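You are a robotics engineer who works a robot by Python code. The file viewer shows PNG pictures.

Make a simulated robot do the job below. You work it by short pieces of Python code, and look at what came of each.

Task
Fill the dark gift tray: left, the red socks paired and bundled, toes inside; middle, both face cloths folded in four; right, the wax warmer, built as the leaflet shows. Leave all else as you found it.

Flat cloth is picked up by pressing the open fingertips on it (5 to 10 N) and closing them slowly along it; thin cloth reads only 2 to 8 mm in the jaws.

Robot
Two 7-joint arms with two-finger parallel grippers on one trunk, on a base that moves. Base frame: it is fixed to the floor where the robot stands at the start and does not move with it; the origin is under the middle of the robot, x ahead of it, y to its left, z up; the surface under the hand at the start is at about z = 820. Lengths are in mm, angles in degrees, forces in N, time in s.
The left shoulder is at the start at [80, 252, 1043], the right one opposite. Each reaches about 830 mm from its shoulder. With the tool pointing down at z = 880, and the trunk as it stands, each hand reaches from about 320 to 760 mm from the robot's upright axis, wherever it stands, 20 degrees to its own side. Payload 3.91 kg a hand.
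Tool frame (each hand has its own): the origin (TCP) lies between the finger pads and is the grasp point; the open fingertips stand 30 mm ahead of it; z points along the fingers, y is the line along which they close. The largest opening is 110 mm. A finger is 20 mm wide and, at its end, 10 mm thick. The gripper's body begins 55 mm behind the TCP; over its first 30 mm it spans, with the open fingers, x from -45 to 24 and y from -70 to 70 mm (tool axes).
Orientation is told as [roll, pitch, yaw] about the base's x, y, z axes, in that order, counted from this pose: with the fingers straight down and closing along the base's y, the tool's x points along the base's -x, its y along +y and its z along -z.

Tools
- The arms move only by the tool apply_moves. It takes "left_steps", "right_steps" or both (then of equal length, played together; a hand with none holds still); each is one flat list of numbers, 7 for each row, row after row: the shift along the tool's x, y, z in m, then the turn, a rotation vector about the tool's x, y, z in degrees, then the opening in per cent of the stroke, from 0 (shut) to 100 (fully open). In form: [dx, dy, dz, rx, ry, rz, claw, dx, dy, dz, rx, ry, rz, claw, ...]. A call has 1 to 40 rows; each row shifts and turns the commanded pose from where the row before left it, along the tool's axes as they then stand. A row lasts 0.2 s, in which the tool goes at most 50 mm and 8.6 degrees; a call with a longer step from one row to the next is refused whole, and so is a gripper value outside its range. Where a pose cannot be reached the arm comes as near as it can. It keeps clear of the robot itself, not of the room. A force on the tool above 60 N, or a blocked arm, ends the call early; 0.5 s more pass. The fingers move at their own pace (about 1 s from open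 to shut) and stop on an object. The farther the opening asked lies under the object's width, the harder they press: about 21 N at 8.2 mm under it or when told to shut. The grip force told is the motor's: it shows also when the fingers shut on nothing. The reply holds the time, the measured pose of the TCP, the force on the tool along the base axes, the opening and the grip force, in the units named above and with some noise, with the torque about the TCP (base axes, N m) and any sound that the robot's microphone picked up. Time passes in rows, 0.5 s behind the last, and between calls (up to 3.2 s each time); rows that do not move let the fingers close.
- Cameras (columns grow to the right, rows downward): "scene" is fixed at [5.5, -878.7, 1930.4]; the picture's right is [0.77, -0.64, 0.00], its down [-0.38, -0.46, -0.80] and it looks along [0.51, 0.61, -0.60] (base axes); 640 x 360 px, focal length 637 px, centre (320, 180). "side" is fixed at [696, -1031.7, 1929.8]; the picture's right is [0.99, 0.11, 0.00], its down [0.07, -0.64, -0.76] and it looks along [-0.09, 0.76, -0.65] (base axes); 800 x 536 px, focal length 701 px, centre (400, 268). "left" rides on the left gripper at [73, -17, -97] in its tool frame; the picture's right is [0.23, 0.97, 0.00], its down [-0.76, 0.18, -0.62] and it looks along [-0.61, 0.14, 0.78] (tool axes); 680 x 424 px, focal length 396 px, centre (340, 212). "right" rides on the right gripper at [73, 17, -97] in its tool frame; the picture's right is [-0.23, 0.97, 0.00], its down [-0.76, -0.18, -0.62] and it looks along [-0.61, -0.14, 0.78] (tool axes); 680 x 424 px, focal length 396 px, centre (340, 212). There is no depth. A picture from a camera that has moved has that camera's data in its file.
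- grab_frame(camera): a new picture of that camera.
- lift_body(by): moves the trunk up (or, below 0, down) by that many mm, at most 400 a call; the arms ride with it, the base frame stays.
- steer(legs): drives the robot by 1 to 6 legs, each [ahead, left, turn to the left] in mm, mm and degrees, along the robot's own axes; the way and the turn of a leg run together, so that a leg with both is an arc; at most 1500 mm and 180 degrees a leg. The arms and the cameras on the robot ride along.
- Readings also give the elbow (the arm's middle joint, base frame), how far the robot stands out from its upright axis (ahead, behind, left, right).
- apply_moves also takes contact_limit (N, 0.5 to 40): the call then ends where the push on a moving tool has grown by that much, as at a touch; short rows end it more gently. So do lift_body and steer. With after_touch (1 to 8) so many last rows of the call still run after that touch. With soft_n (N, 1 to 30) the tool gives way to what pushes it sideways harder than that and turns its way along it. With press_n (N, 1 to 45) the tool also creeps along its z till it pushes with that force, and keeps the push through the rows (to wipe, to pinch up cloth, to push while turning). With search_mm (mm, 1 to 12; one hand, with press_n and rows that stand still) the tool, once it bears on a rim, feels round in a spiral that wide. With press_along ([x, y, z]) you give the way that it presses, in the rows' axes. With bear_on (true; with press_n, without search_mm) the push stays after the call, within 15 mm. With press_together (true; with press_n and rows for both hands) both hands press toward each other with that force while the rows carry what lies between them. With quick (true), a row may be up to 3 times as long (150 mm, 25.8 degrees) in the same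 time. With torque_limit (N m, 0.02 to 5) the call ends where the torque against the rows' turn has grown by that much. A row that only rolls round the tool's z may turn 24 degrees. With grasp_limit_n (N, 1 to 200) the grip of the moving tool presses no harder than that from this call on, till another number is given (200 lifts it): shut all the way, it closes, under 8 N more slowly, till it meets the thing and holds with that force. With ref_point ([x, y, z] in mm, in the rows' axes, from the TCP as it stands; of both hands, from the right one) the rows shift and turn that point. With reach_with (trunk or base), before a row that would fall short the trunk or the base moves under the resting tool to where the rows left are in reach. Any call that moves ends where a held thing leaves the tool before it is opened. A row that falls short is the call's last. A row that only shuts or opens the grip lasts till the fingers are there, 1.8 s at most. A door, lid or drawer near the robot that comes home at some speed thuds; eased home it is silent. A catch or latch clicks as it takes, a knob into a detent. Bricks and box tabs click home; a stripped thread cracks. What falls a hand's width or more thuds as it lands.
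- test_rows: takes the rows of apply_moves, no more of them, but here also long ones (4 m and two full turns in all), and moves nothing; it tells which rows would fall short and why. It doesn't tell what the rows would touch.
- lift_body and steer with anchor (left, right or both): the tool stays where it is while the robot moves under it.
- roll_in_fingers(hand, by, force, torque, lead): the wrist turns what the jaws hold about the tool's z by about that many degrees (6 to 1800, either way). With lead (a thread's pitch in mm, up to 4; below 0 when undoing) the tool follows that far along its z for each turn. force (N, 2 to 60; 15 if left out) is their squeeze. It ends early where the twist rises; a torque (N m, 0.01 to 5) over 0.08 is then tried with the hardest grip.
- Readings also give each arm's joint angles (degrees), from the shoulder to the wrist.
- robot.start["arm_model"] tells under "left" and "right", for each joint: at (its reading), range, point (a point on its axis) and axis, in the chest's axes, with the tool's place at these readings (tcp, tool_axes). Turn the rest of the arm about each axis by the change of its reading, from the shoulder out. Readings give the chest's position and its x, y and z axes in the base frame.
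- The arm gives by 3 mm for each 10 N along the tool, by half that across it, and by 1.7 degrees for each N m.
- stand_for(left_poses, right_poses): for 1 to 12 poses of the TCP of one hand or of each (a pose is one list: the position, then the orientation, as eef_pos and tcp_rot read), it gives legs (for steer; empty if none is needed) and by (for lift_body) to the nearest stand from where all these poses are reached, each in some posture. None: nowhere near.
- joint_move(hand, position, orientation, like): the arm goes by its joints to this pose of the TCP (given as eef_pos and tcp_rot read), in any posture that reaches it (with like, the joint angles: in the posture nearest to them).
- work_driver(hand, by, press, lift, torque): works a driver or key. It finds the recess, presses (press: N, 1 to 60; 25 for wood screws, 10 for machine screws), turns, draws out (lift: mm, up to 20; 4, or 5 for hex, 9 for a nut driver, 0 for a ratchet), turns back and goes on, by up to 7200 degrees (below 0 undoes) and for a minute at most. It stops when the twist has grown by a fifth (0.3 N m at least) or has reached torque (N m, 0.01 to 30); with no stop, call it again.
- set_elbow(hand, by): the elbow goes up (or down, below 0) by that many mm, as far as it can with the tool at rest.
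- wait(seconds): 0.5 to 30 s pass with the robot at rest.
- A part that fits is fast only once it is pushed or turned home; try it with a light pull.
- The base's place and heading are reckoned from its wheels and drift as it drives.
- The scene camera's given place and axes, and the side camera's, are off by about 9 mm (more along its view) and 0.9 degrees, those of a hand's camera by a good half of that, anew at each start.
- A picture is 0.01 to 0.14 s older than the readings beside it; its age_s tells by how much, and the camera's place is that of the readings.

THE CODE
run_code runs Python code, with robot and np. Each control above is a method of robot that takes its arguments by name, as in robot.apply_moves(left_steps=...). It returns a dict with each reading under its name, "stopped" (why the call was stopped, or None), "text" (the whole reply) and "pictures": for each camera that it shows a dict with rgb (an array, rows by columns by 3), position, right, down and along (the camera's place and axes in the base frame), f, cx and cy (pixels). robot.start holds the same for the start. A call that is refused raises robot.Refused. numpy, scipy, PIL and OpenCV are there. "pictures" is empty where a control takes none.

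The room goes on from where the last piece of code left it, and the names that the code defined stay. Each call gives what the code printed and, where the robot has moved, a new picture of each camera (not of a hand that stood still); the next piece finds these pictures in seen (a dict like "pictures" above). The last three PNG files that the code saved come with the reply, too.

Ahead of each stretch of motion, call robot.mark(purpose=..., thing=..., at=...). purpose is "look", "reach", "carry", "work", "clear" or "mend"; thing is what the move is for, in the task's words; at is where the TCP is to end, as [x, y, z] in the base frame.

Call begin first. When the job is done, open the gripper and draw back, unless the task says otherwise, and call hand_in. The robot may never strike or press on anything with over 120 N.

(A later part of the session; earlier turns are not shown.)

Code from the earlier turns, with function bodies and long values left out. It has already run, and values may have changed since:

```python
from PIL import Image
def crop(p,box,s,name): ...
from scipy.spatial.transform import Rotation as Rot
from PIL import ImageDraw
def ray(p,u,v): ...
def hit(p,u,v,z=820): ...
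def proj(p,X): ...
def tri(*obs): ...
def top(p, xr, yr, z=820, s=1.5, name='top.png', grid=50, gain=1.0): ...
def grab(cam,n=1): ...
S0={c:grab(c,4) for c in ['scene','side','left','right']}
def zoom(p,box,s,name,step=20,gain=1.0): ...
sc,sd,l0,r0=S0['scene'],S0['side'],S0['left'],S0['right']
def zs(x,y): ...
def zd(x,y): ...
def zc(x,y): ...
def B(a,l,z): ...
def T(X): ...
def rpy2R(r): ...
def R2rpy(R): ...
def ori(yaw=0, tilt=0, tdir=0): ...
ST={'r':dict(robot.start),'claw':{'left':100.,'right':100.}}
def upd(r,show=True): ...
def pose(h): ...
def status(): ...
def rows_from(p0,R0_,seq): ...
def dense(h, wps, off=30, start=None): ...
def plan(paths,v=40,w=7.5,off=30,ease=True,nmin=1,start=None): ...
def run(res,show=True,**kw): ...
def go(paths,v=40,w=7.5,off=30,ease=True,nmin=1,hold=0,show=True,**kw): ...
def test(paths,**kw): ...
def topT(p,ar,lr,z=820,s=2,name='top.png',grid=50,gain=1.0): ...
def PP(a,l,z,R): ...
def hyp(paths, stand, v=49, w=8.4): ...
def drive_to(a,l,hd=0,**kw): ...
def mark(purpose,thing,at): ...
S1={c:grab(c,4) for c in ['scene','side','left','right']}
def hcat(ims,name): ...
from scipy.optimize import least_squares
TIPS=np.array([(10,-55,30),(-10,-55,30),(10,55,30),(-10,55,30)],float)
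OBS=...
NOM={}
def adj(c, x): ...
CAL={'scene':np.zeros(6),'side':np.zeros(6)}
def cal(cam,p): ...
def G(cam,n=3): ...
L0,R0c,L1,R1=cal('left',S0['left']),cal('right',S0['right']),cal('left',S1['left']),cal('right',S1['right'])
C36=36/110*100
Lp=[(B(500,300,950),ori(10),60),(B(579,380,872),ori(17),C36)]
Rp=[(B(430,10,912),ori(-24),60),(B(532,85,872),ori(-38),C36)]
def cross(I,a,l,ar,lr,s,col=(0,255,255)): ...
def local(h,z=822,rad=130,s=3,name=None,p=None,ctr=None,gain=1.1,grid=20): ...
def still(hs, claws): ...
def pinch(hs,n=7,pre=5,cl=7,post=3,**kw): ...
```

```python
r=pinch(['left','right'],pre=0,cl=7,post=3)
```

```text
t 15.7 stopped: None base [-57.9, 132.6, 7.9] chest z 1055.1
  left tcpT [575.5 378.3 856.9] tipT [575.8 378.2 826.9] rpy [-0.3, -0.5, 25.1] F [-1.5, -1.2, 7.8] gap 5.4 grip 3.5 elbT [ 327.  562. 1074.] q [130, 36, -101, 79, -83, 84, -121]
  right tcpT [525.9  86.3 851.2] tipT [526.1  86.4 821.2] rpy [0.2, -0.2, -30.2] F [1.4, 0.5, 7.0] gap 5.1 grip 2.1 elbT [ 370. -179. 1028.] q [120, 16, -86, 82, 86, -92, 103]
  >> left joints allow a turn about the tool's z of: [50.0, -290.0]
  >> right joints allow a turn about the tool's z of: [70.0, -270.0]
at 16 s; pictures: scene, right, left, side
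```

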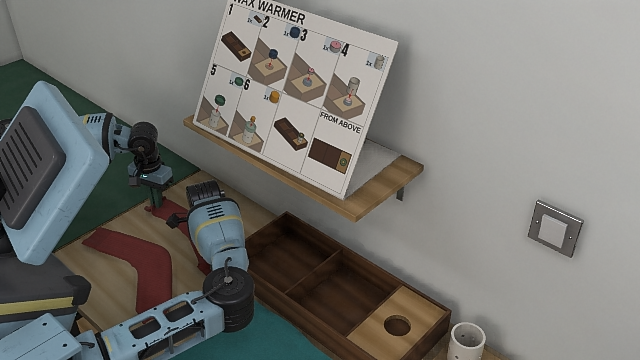

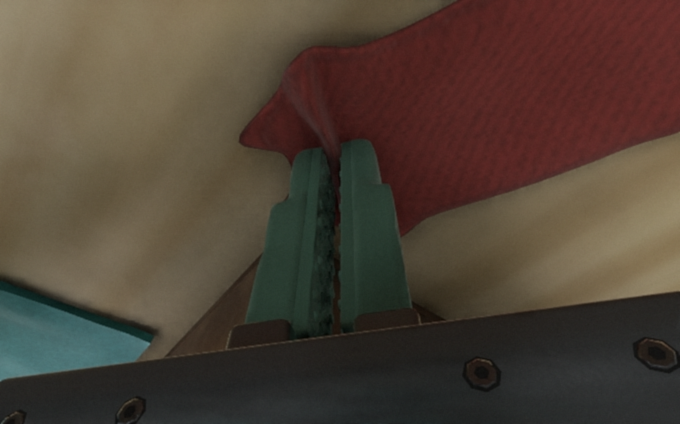

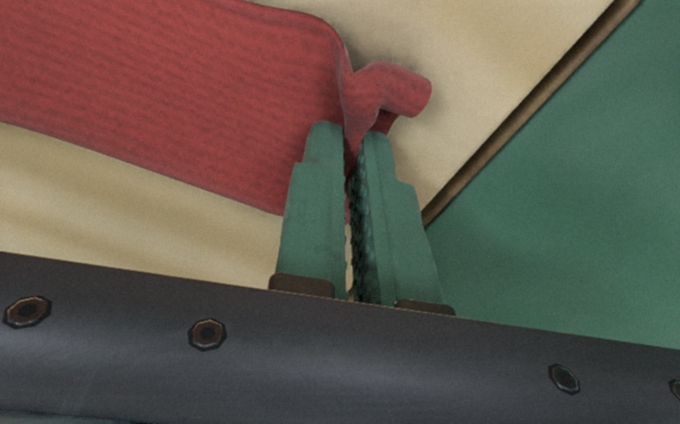

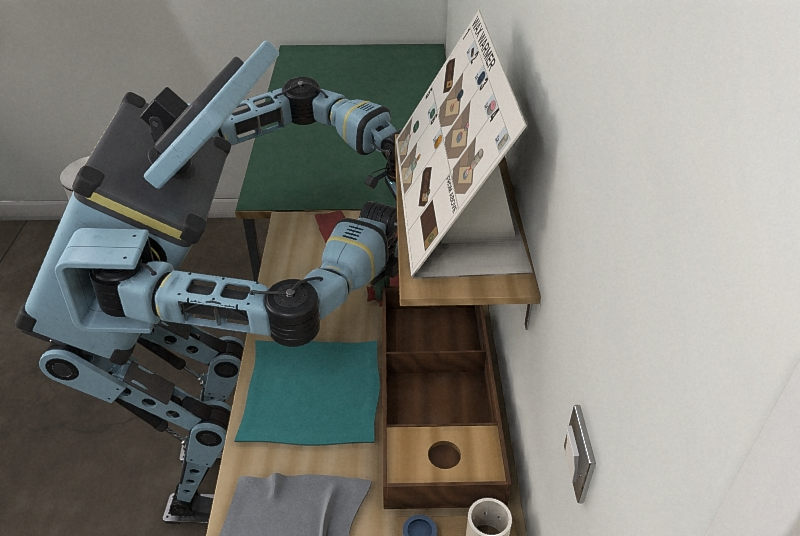

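```python
mark('carry','red socks',B(394,379,860))
Lp=[(B(565,379,865),None,0),(B(535,379,920),None,0),(B(495,379,948),None,0)]
Rp=[(B(515,86,860),None,0),(B(485,86,915),None,0),(B(445,86,943),None,0)]
r=go({'left':Lp,'right':Rp},v=22)
zoom(G('scene'),(60,130,300,360),4,'a.png',0,1.3)
zoom(G('side'),(240,130,440,350),4,'b.png',0,1.3)
```

```text
t 18.0 stopped: None base [-57.8, 132.6, 7.9] chest z 1054.8
  left tcpT [495.8 379.2 974.1] tipT [496.1 379.2 944.1] rpy [-0.1, -0.5, 25.0] F [-0.2, -0.5, -0.1] gap 3.5 grip 21.3 elbT [ 286.  604. 1127.] q [143, 45, -97, 98, -76, 95, -110]
  right tcpT [445.1  85.2 970.3] tipT [445.1  85.2 940.3] rpy [0.0, -0.1, -30.2] F [0.1, 0.4, -0.1] gap 3.5 grip 20.8 elbT [ 359. -205. 1101.] q [133, 21, -82, 98, 101, -100, 117]
  >> left joints allow a turn about the tool's z of: [60.0, -290.0]
  >> right joints allow a turn about the tool's z of: [70.0, -290.0]
at 19 s; pictures: scene, right, left, side, a.png, b.png
```

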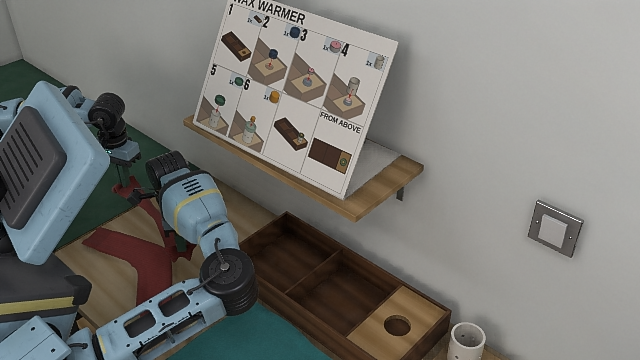

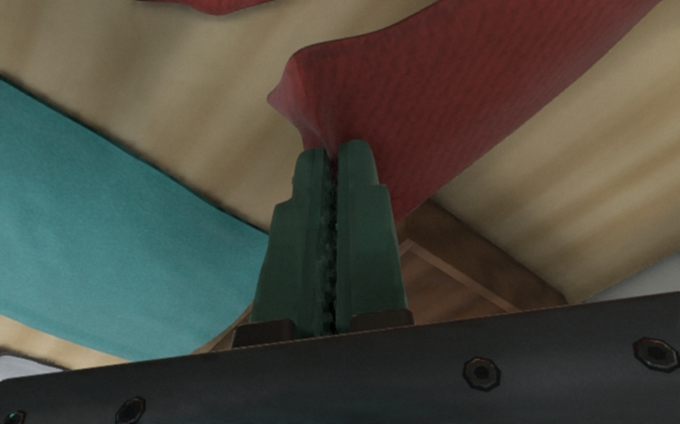

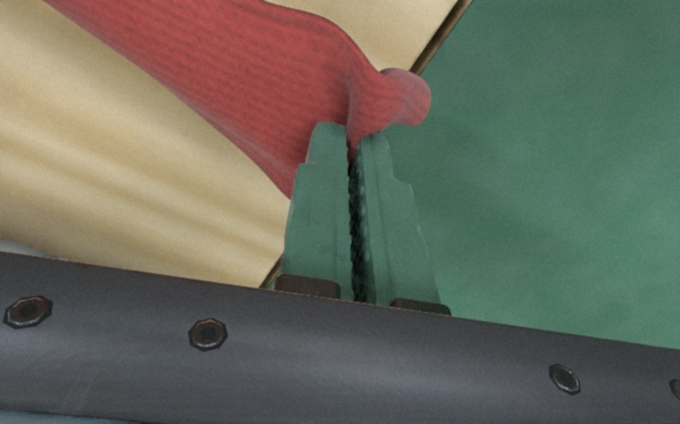

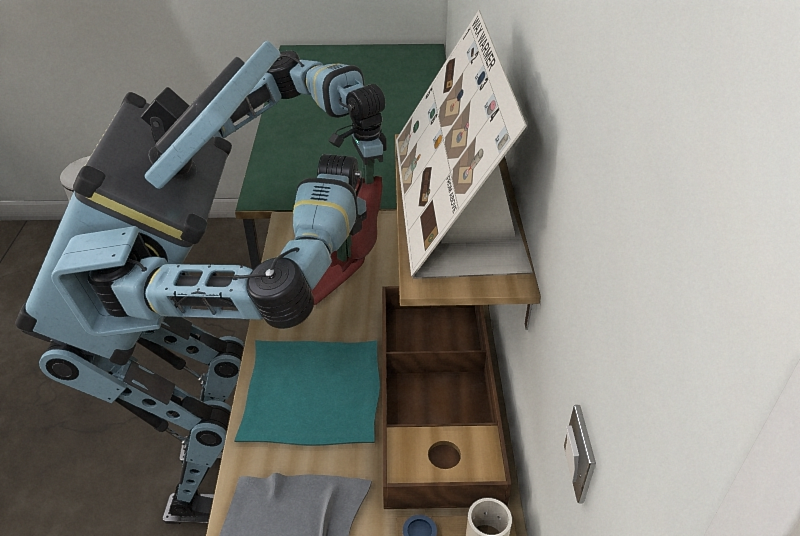

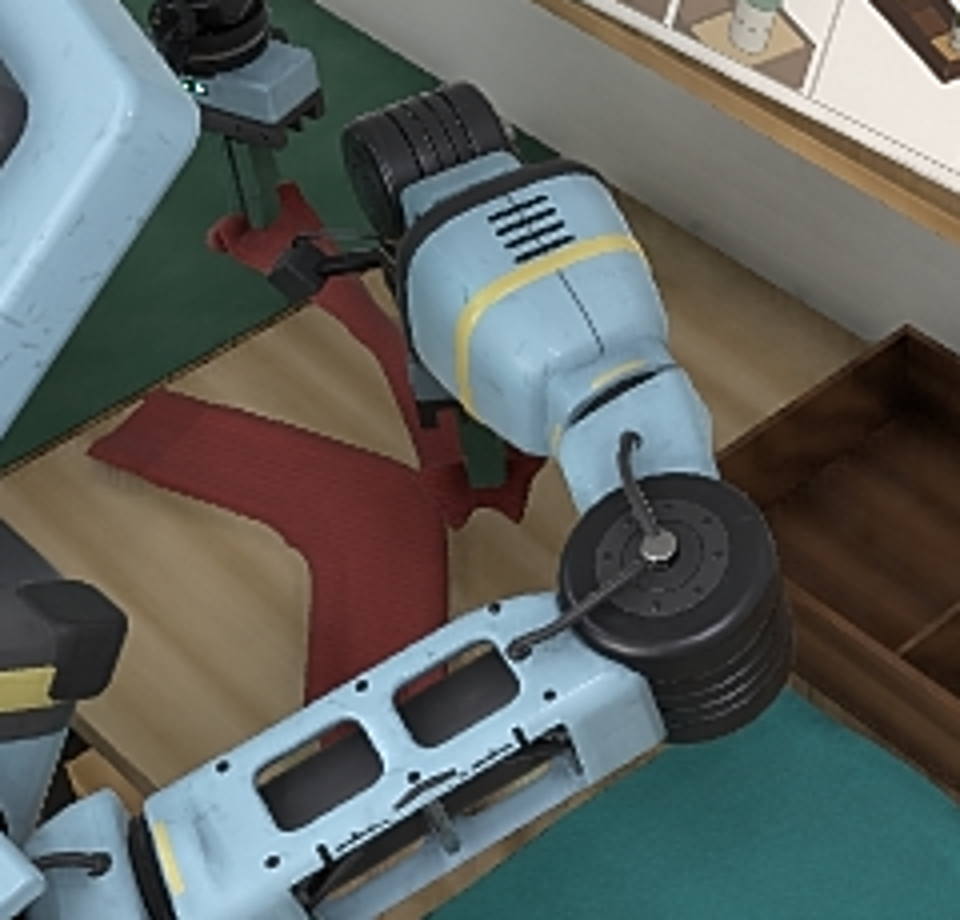

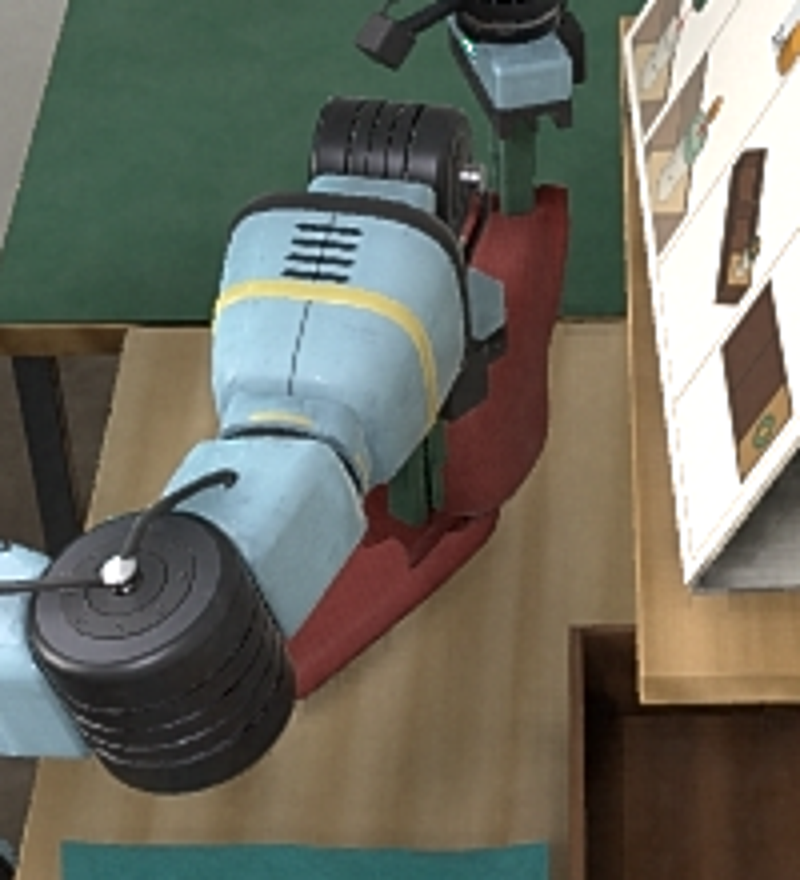

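```python
Lp=[(B(455,374,915),None,0),(B(415,369,872),None,0),(B(398,366,835),None,0)]
Rp=[(B(408,91,910),None,0),(B(369,95,867),None,0),(B(352,97,830),None,0)]
r=go({'left':Lp,'right':Rp},v=18)
hcat([topT(G(c),(250,600),(0,460),z=824,s=1.8,name=None,gain=1.3) for c in ('side','scene')],'a.png')
hcat([local('left',826),local('right',822)],'b.png')
```

```text
t 21.0 stopped: None base [-57.8, 132.6, 7.9] chest z 1054.4
  left tcpT [397.  366.  865.5] tipT [397.1 365.9 835.5] rpy [-0.3, -0.2, 25.0] F [0.1, -0.4, 0.7] gap 3.5 grip 20.9 elbT [ 259.  642. 1084.] q [136, 54, -102, 124, -85, 84, -94]
  right tcpT [352.2  97.1 859.1] tipT [352.2  97.1 829.1] rpy [0.0, 0.0, -30.2] F [0.2, 0.0, 0.0] gap 3.2 grip 20.9 elbT [ 362. -212. 1045.] q [124, 22, -89, 120, 91, -91, 136]
  >> left joints allow a turn about the tool's z of: [70.0, -260.0]
  >> right joints allow a turn about the tool's z of: [30.0, -300.0]
at 21 s; pictures: scene, right, left, side, a.png, b.png
```

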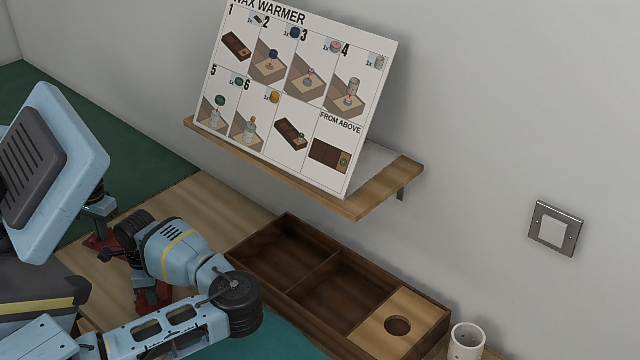

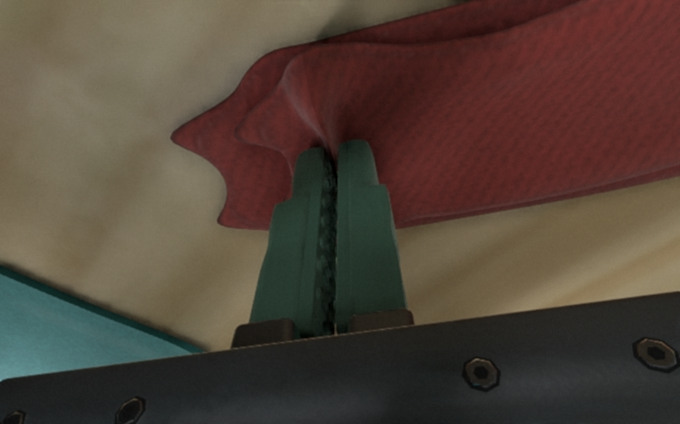

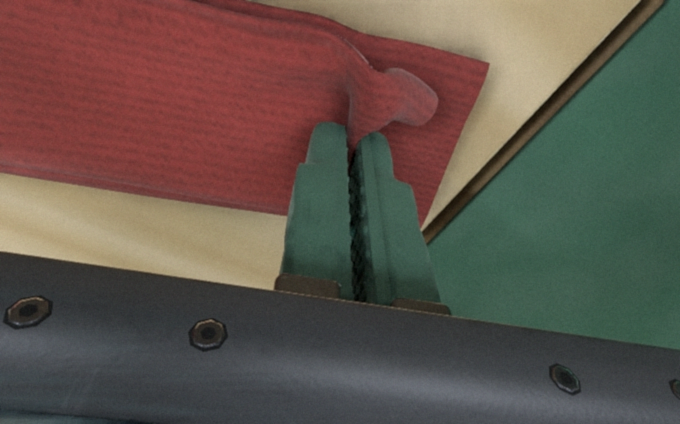

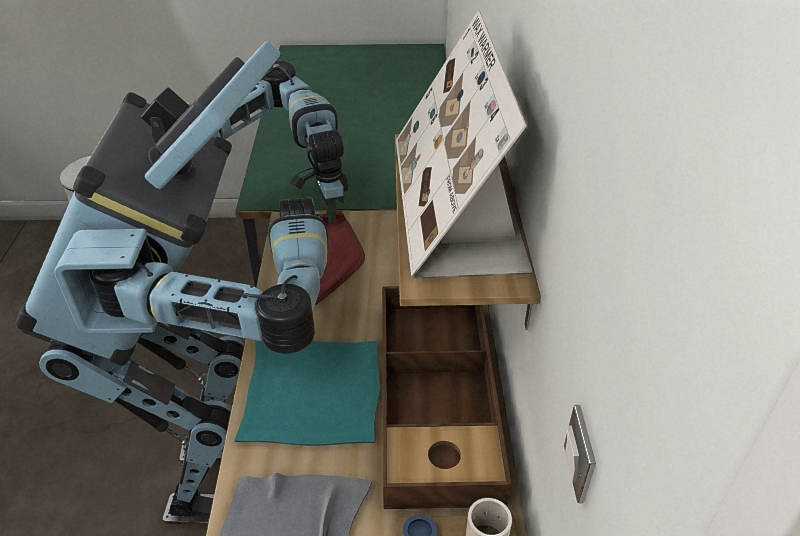

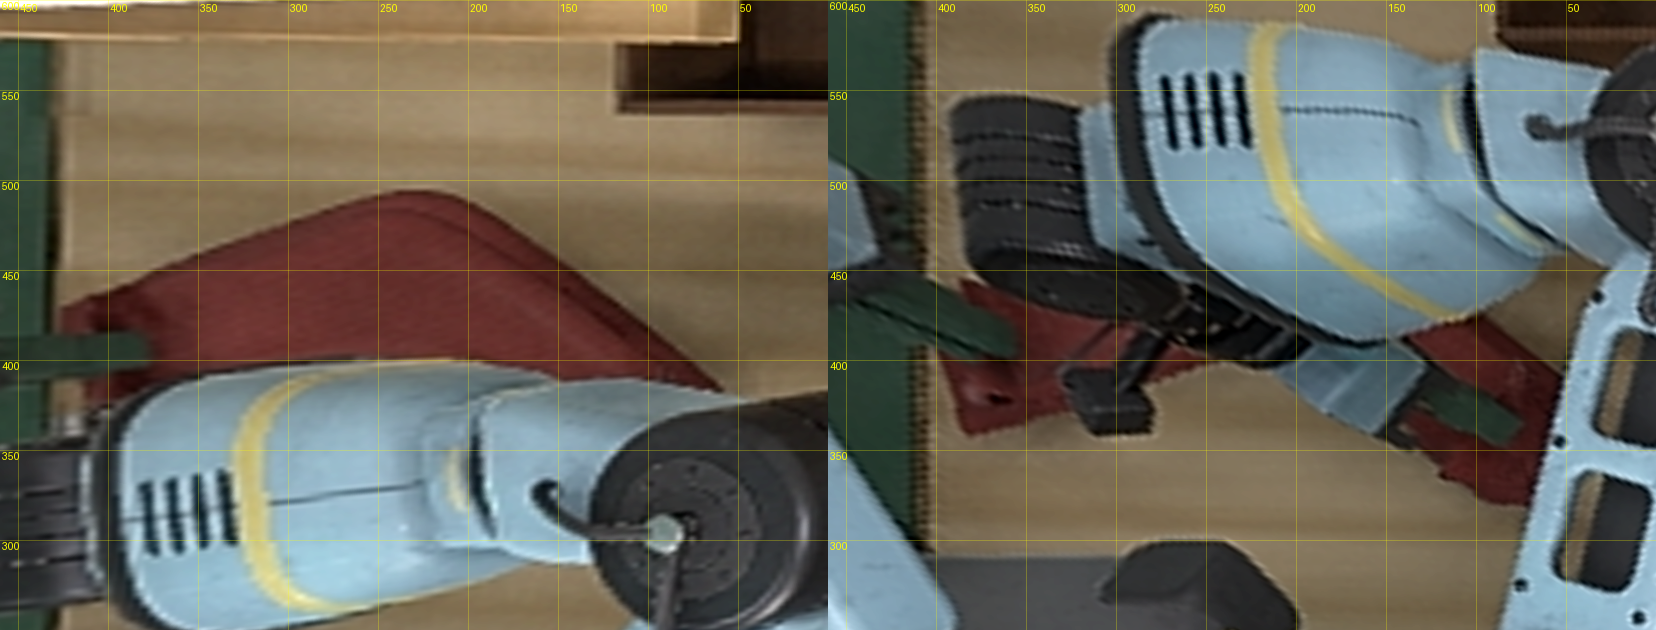

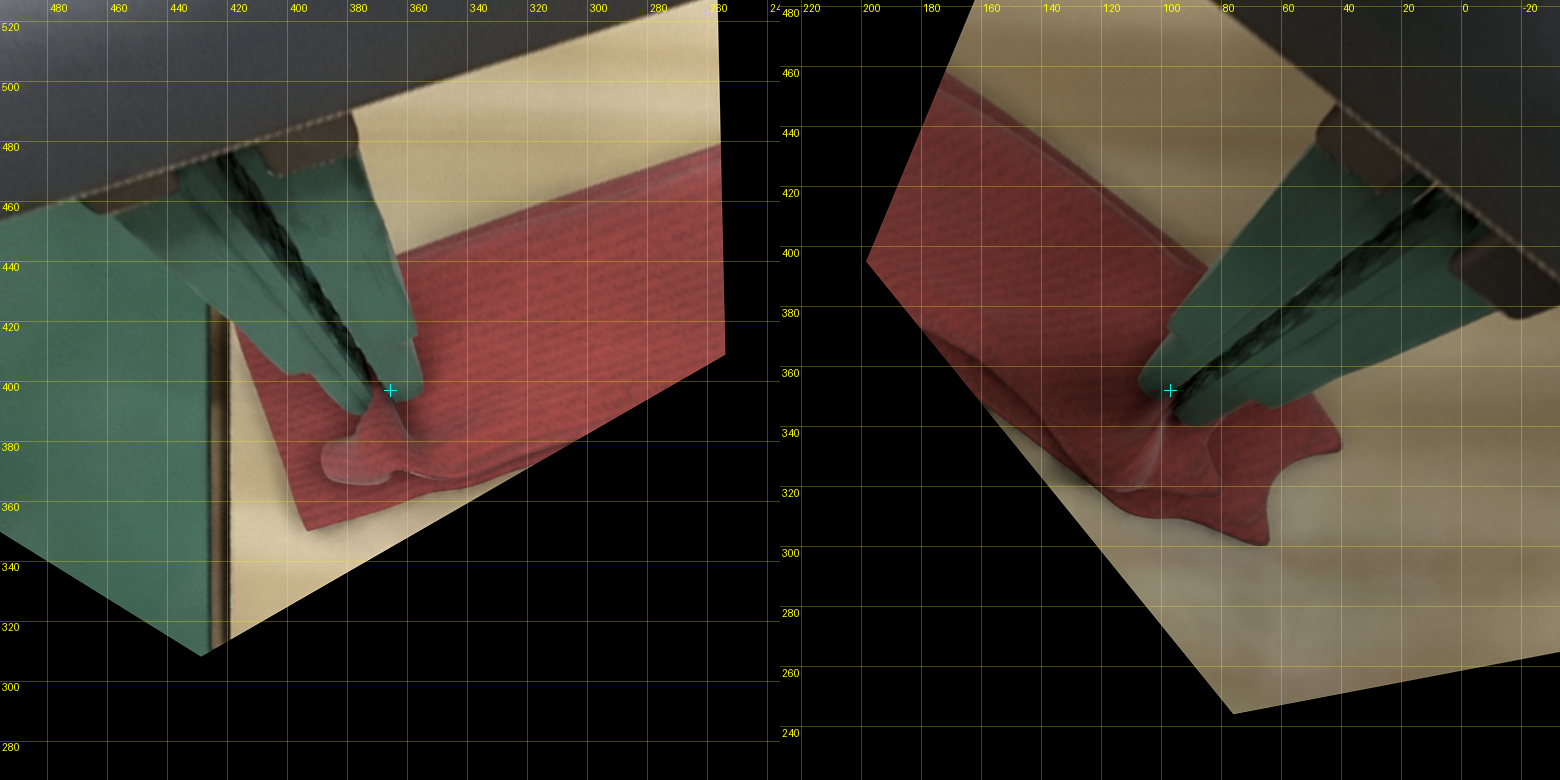

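```python
mark('clear','red socks',B(385,385,920))
C44=44/110*100
Lp=[(B(393,378,834),None,C36*.8),(B(391,383,836),None,C44),(B(385,385,890),None,C44)]
Rp=[(B(344,87,828),None,C36*.8),(B(341,83,830),None,C44),(B(335,75,884),None,C44)]
res=plan({'left':Lp[:2],'right':Rp[:2]},v=5,ease=False)
r=run(res)
r=go({'left':Lp[2:],'right':Rp[2:]},v=30)
hcat([local('left',826),local('right',822)],'b.png')
```

```text
t 22.4 stopped: None base [-57.8, 132.6, 7.9] chest z 1054.4
  left tcpT [390.8 383.3 865.9] tipT [390.9 383.2 835.9] rpy [-0.4, -0.1, 25.1] F [0.2, -0.5, 0.1] gap 43.5 grip 0.0 elbT [ 243.  654. 1081.] q [136, 57, -102, 125, -86, 84, -96]
  right tcpT [341.1  82.7 860.5] tipT [341.2  82.8 830.5] rpy [0.1, 0.0, -30.1] F [-0.1, 0.2, 0.0] gap 44.2 grip 0.0 elbT [ 357. -226. 1045.] q [124, 25, -89, 123, 91, -91, 137]
  >> left joints allow a turn about the tool's z of: [70.0, -270.0]
  >> right joints allow a turn about the tool's z of: [30.0, -300.0]
t 23.8 stopped: None base [-57.8, 132.6, 7.9] chest z 1053.7
  left tcpT [384.6 384.4 920.1] tipT [384.8 384.3 890.1] rpy [-0.3, -0.2, 25.2] F [-0.4, -0.4, -0.2] gap 43.5 grip 0.0 elbT [ 236.  657. 1104.] q [142, 58, -99, 125, -78, 90, -96]
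  right tcpT [334.8  75.1 914.1] tipT [334.8  75.1 884.1] rpy [0.0, 0.0, -30.1] F [0.0, 0.0, 0.0] gap 44.2 grip 0.1 elbT [ 353. -232. 1074.] q [128, 26, -83, 124, 99, -95, 137]
  >> left joints allow a turn about the tool's z of: [70.0, -270.0]
  >> right joints allow a turn about the tool's z of: [50.0, -310.0]
at 24 s; pictures: scene, right, left, side, b.png
```

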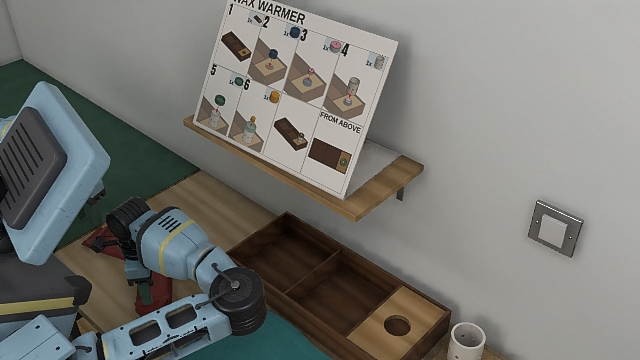

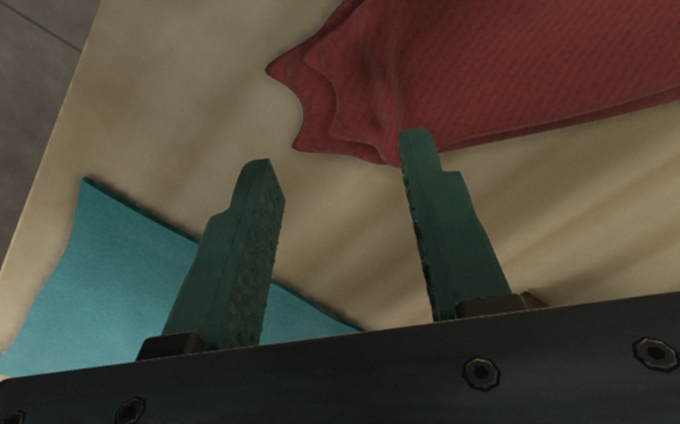

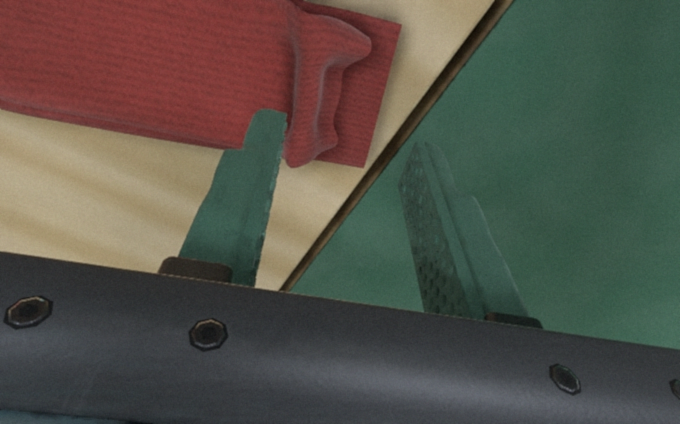

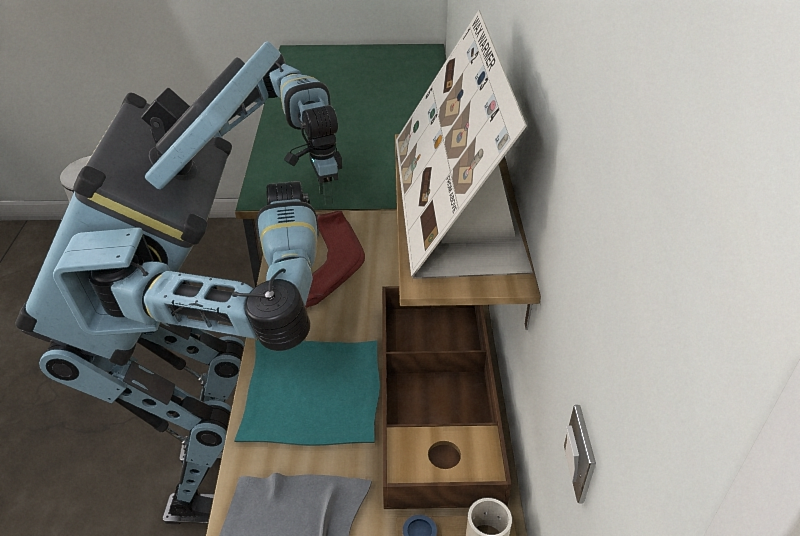

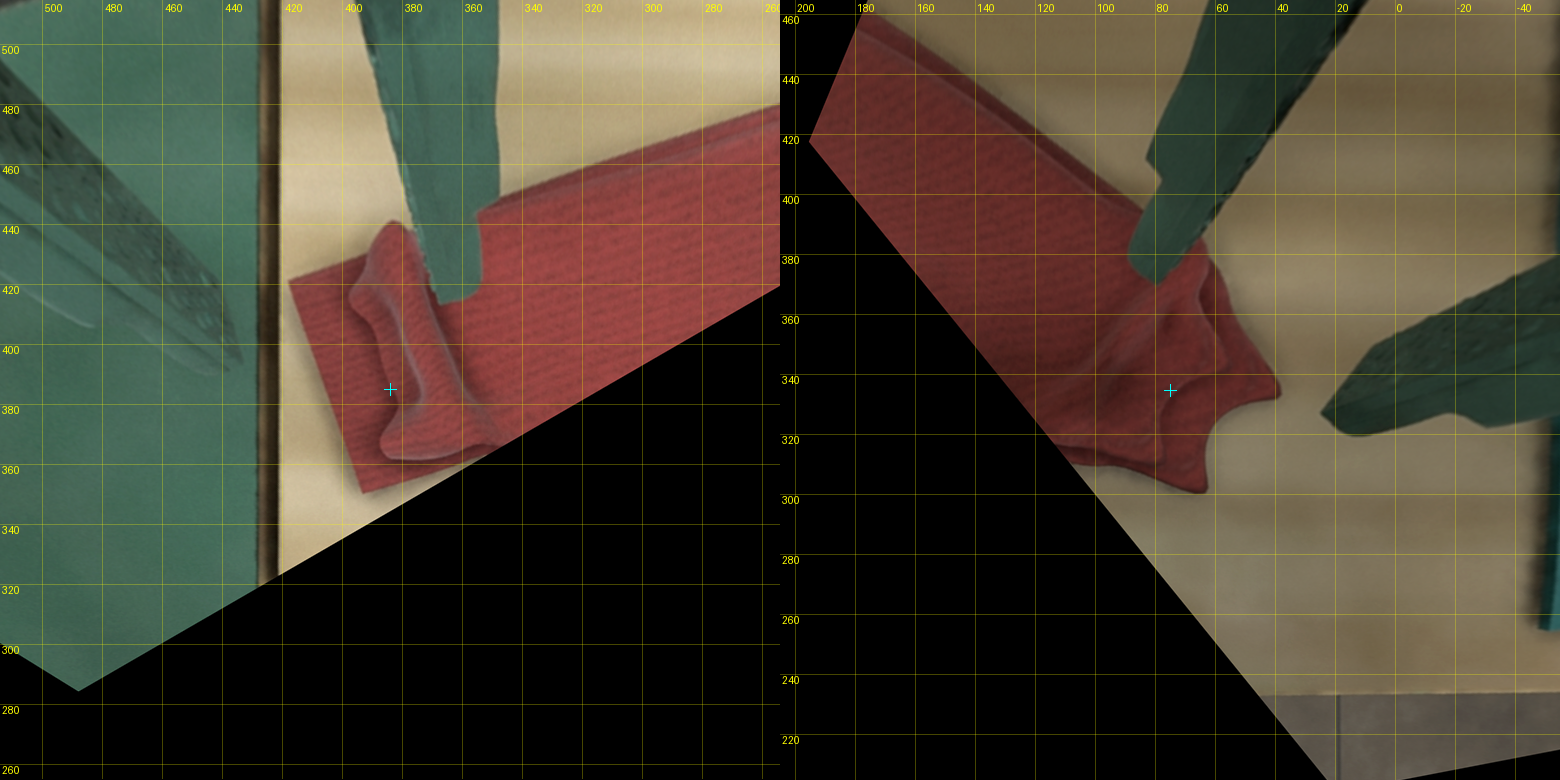

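```python
gl,gr=G('left',6),G('right',6)
hcat([zoom(gl,(230,0,430,200),4,None,0,1.3),zoom(gr,(240,0,440,200),4,None,0,1.9)],'a.png')
zoom(G('scene',6),(70,200,230,340),6,'b.png',0,1.6)
d=np.abs(G('side',6)['rgb'].astype(int)-S1['side']['rgb']).sum(2)[270:536,360:540]
Image.fromarray(np.clip(d*3,0,255).astype(np.uint8)).resize((540,798)).save('c.png')
```

```text
at 24 s; pictures: a.png, b.png, c.png
```

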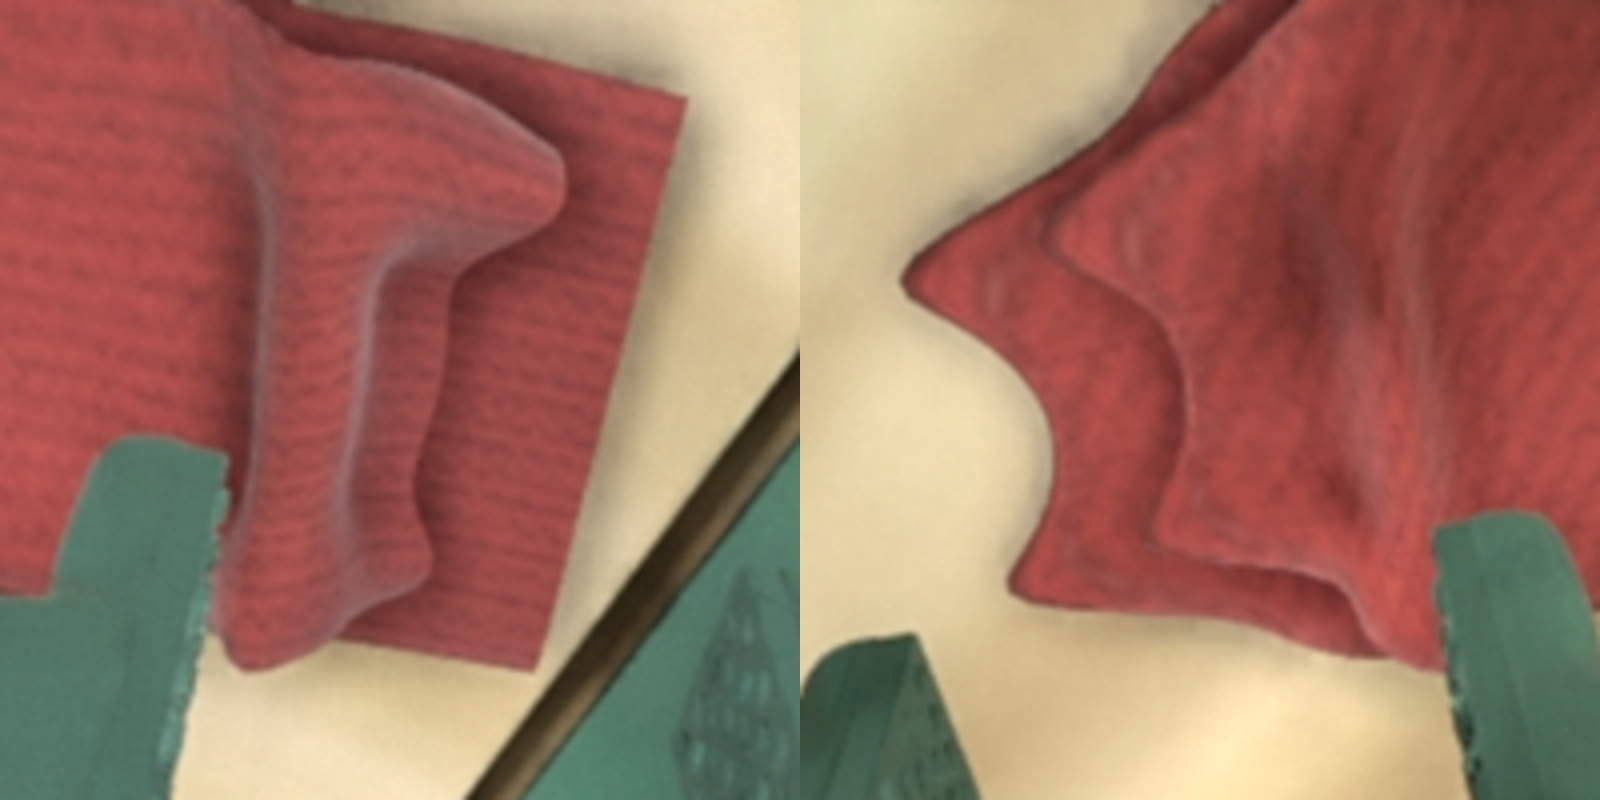

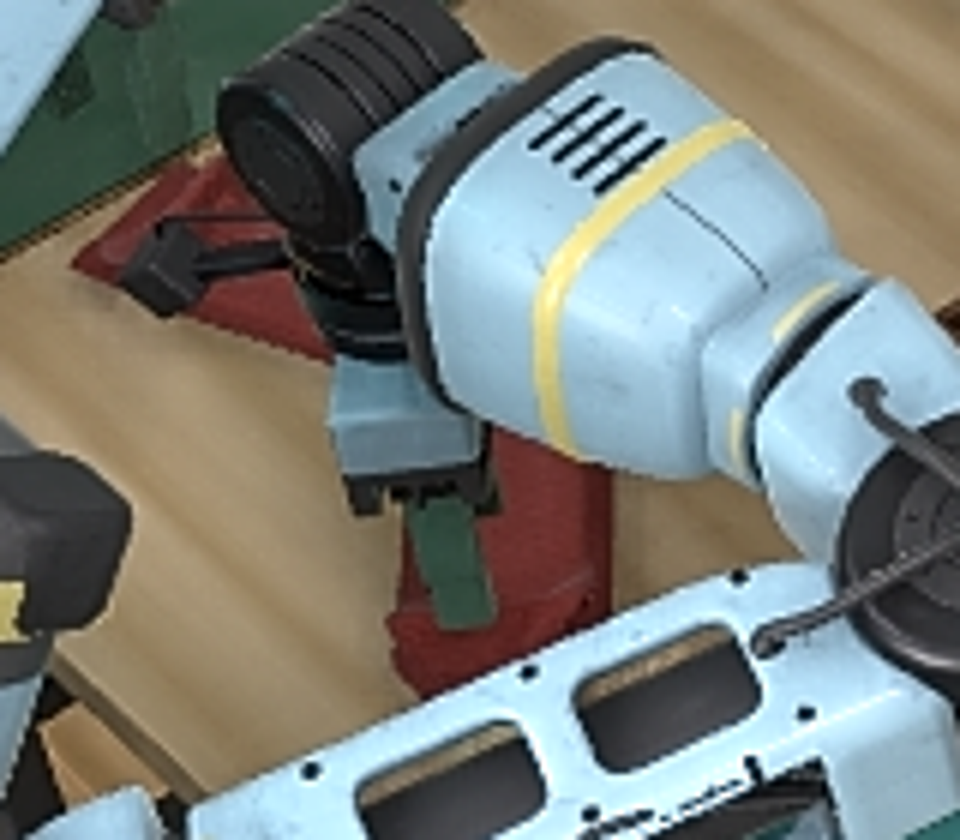

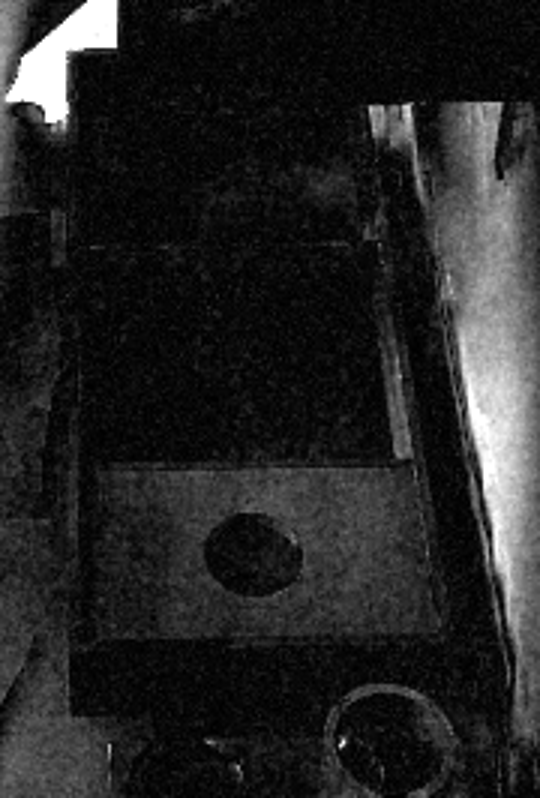

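```python
def U(u,z,w=0): return B(324+.616*u-.788*w,60+.788*u+.616*w,z)
mark('reach','red socks',U(30,853))
r=go({'right':[(U(30,828),ori(-38),C36)],'left':[(B(405,425,925),ori(10,15,-90),C44)]},v=25,show=False)
cs={'right':[C36]*4+[C36*.75,C36*.5,C36*.25,0,0,0]}
r=run(still(['right'],cs),press_n=8)
```

```text
t 32.5 stopped: None base [-57.8, 132.6, 7.9] chest z 1054.2
  left tcpT [404.7 432.9 954.7] tipT [404.7 425.2 925.7] rpy [-14.6, 2.4, 17.5] F [0.2, -0.2, 0.0] gap 43.5 grip 0.0 elbT [ 184.  690. 1087.] q [141, 69, -94, 117, -69, 87, -121]
  right tcpT [343.4  84.2 853. ] tipT [343.5  84.4 823. ] rpy [0.3, 0.0, -30.2] F [0.4, 0.6, 9.6] gap 7.7 grip 3.3 elbT [ 357. -225. 1041.] q [123, 25, -90, 123, 90, -90, 136]
  >> right joints allow a turn about the tool's z of: [30.0, -300.0]
at 33 s; pictures: scene, right, left, side
```

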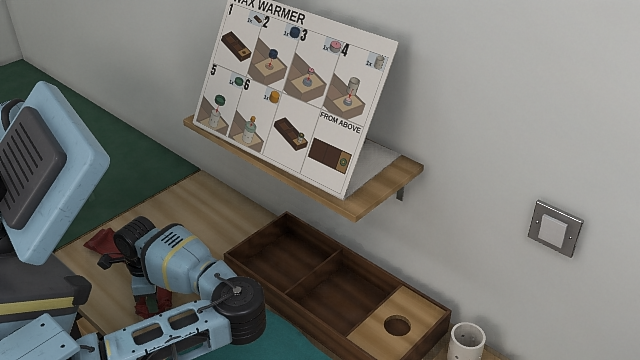

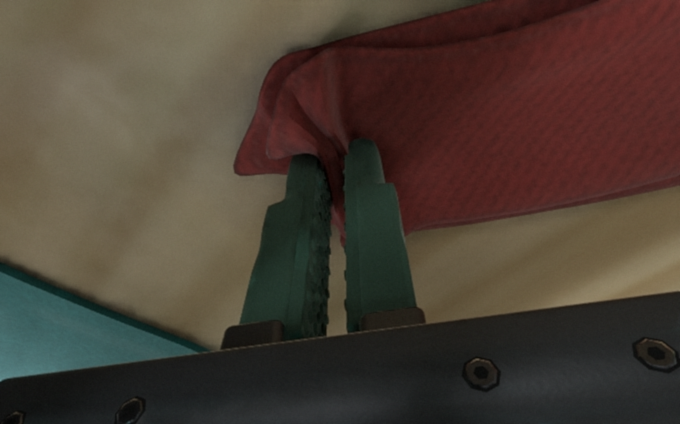

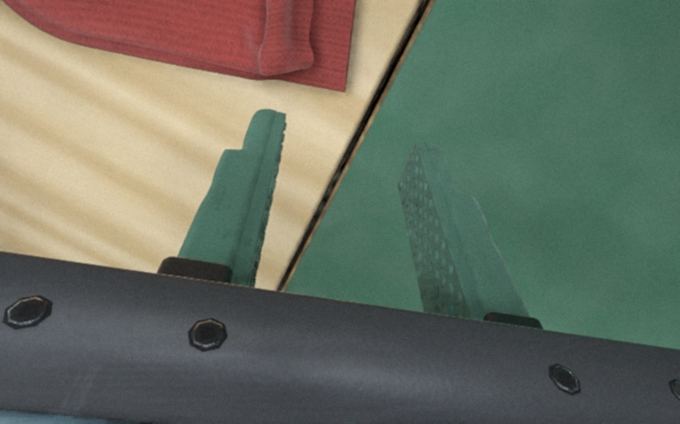

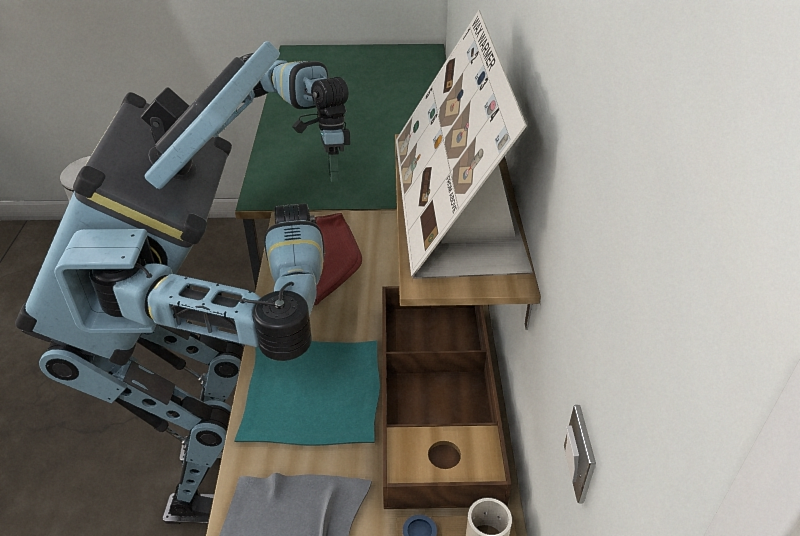

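```python
mark('work','red socks',U(178,870))
test({'right':[(U(45,858),None,0),(U(85,886),ori(-38,6,232),0),(U(150,876),ori(-38,14,232),0),(U(178,842),ori(-38,18,232),0)]})
r=go({'right':[(U(45,860),None,0),(U(85,889),ori(-38,6,232),0)]},v=18)
hcat([zoom(G('scene',4),(70,200,230,340),5,None,0,1.6),zoom(G('side',4),(260,200,400,340),5,None,0,1.6)],'a.png')
```

```text
every row is in reach
t 34.4 stopped: None base [-57.8, 132.6, 7.9] chest z 1054.2
  left tcpT [405.1 432.8 954.6] tipT [405.1 425.2 925.6] rpy [-14.6, 2.4, 17.5] F [-0.2, -0.4, -0.2] gap 43.5 grip 0.0 elbT [ 184.  690. 1087.] q [141, 69, -94, 117, -69, 87, -121]
  right tcpT [377.4 129.1 915.3] tipT [375.4 126.5 885.5] rpy [-6.3, 0.0, -29.9] F [-0.2, 0.0, -0.3] gap 5.4 grip 21.5 elbT [ 371. -161. 1076.] q [129, 13, -85, 105, 101, -99, 130]
  >> right joints allow a turn about the tool's z of: [40.0, -300.0]
at 34 s; pictures: scene, right, side, a.png
```

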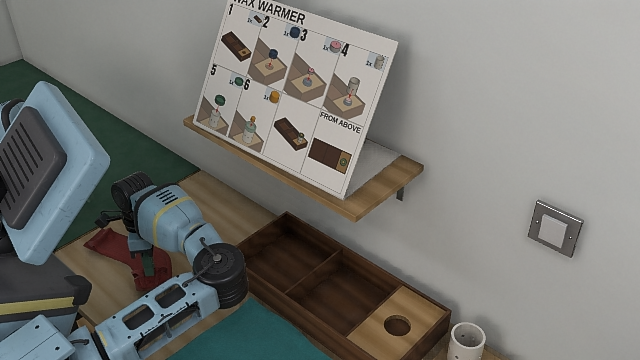

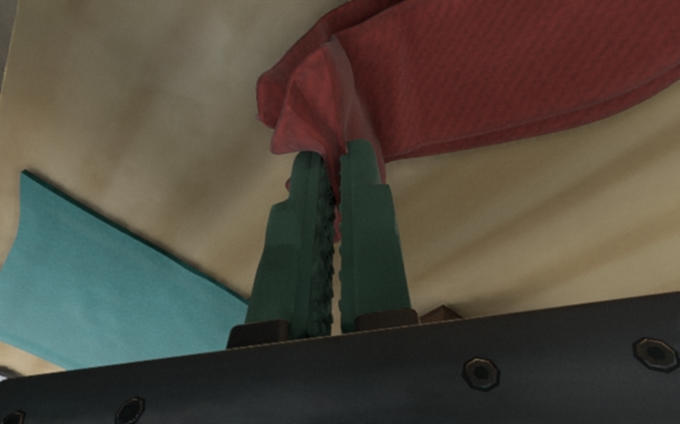

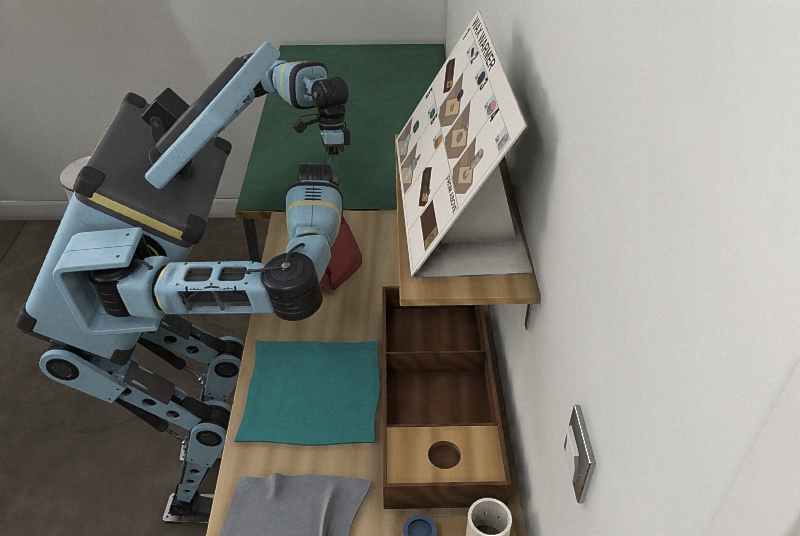

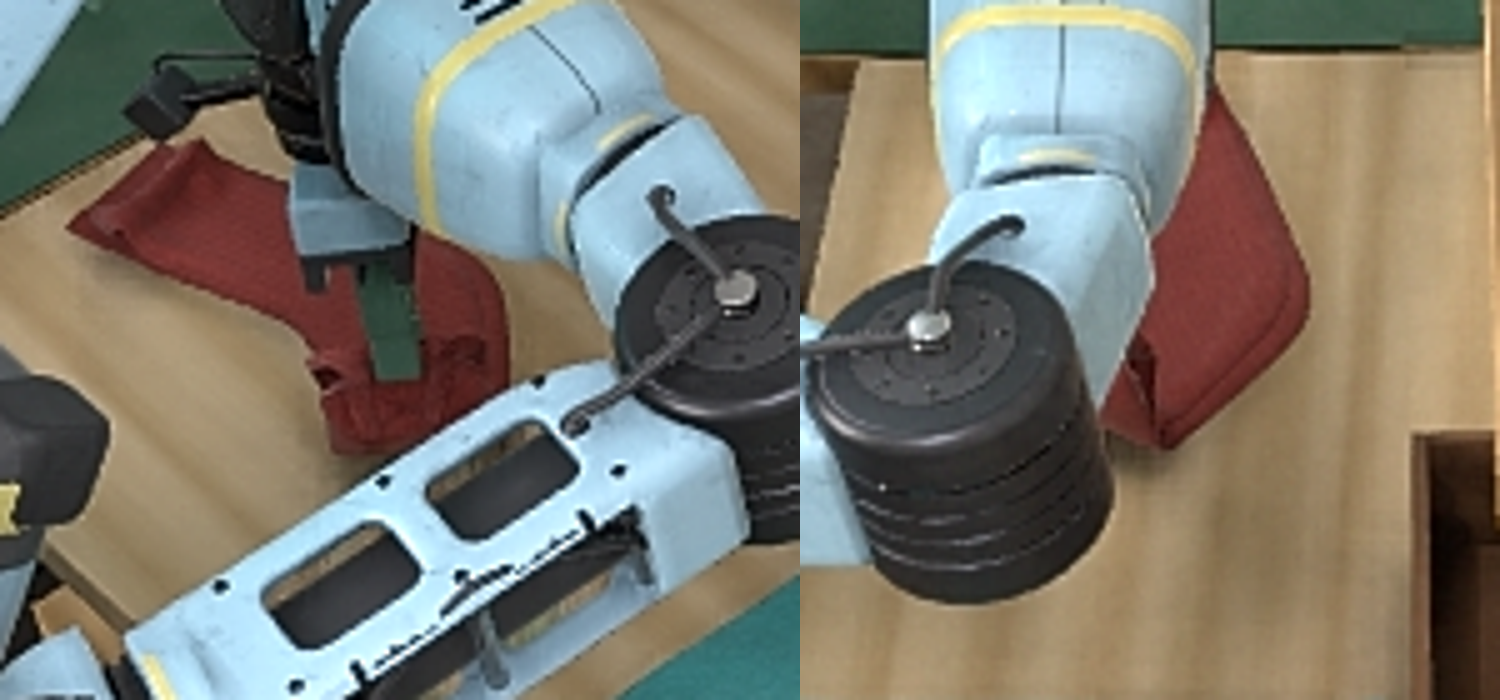

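```python
r=go({'right':[(U(140,878),ori(-38,14,232),0),(U(168,856),ori(-38,18,232),0),(U(176,840),ori(-38,20,232),0)]},v=16)
hcat([zoom(G('scene',4),(70,200,230,340),5,None,0,1.6),zoom(G('side',4),(260,200,400,340),5,None,0,1.6)],'a.png')
local('right',826,name='b.png',gain=1.4)
```

```text
t 36.7 stopped: None base [-57.8, 132.6, 7.9] chest z 1051.1
  left tcpT [405.  432.7 954.7] tipT [405.  425.  925.7] rpy [-14.6, 2.4, 17.5] F [-0.1, -0.4, 0.1] gap 43.5 grip 0.0 elbT [ 184.  690. 1084.] q [142, 69, -94, 117, -68, 88, -121]
  right tcpT [438.6 206.1 867.6] tipT [432.3 197.9 839.4] rpy [-20.1, -0.1, -30.1] F [-0.3, 0.3, -0.3] gap 5.1 grip 20.9 elbT [ 365.  -29. 1062.] q [128, -10, -95, 65, 104, -105, 113]
  >> right joints allow a turn about the tool's z of: [60.0, -280.0]
at 38 s; pictures: scene, right, side, a.png, b.png
```

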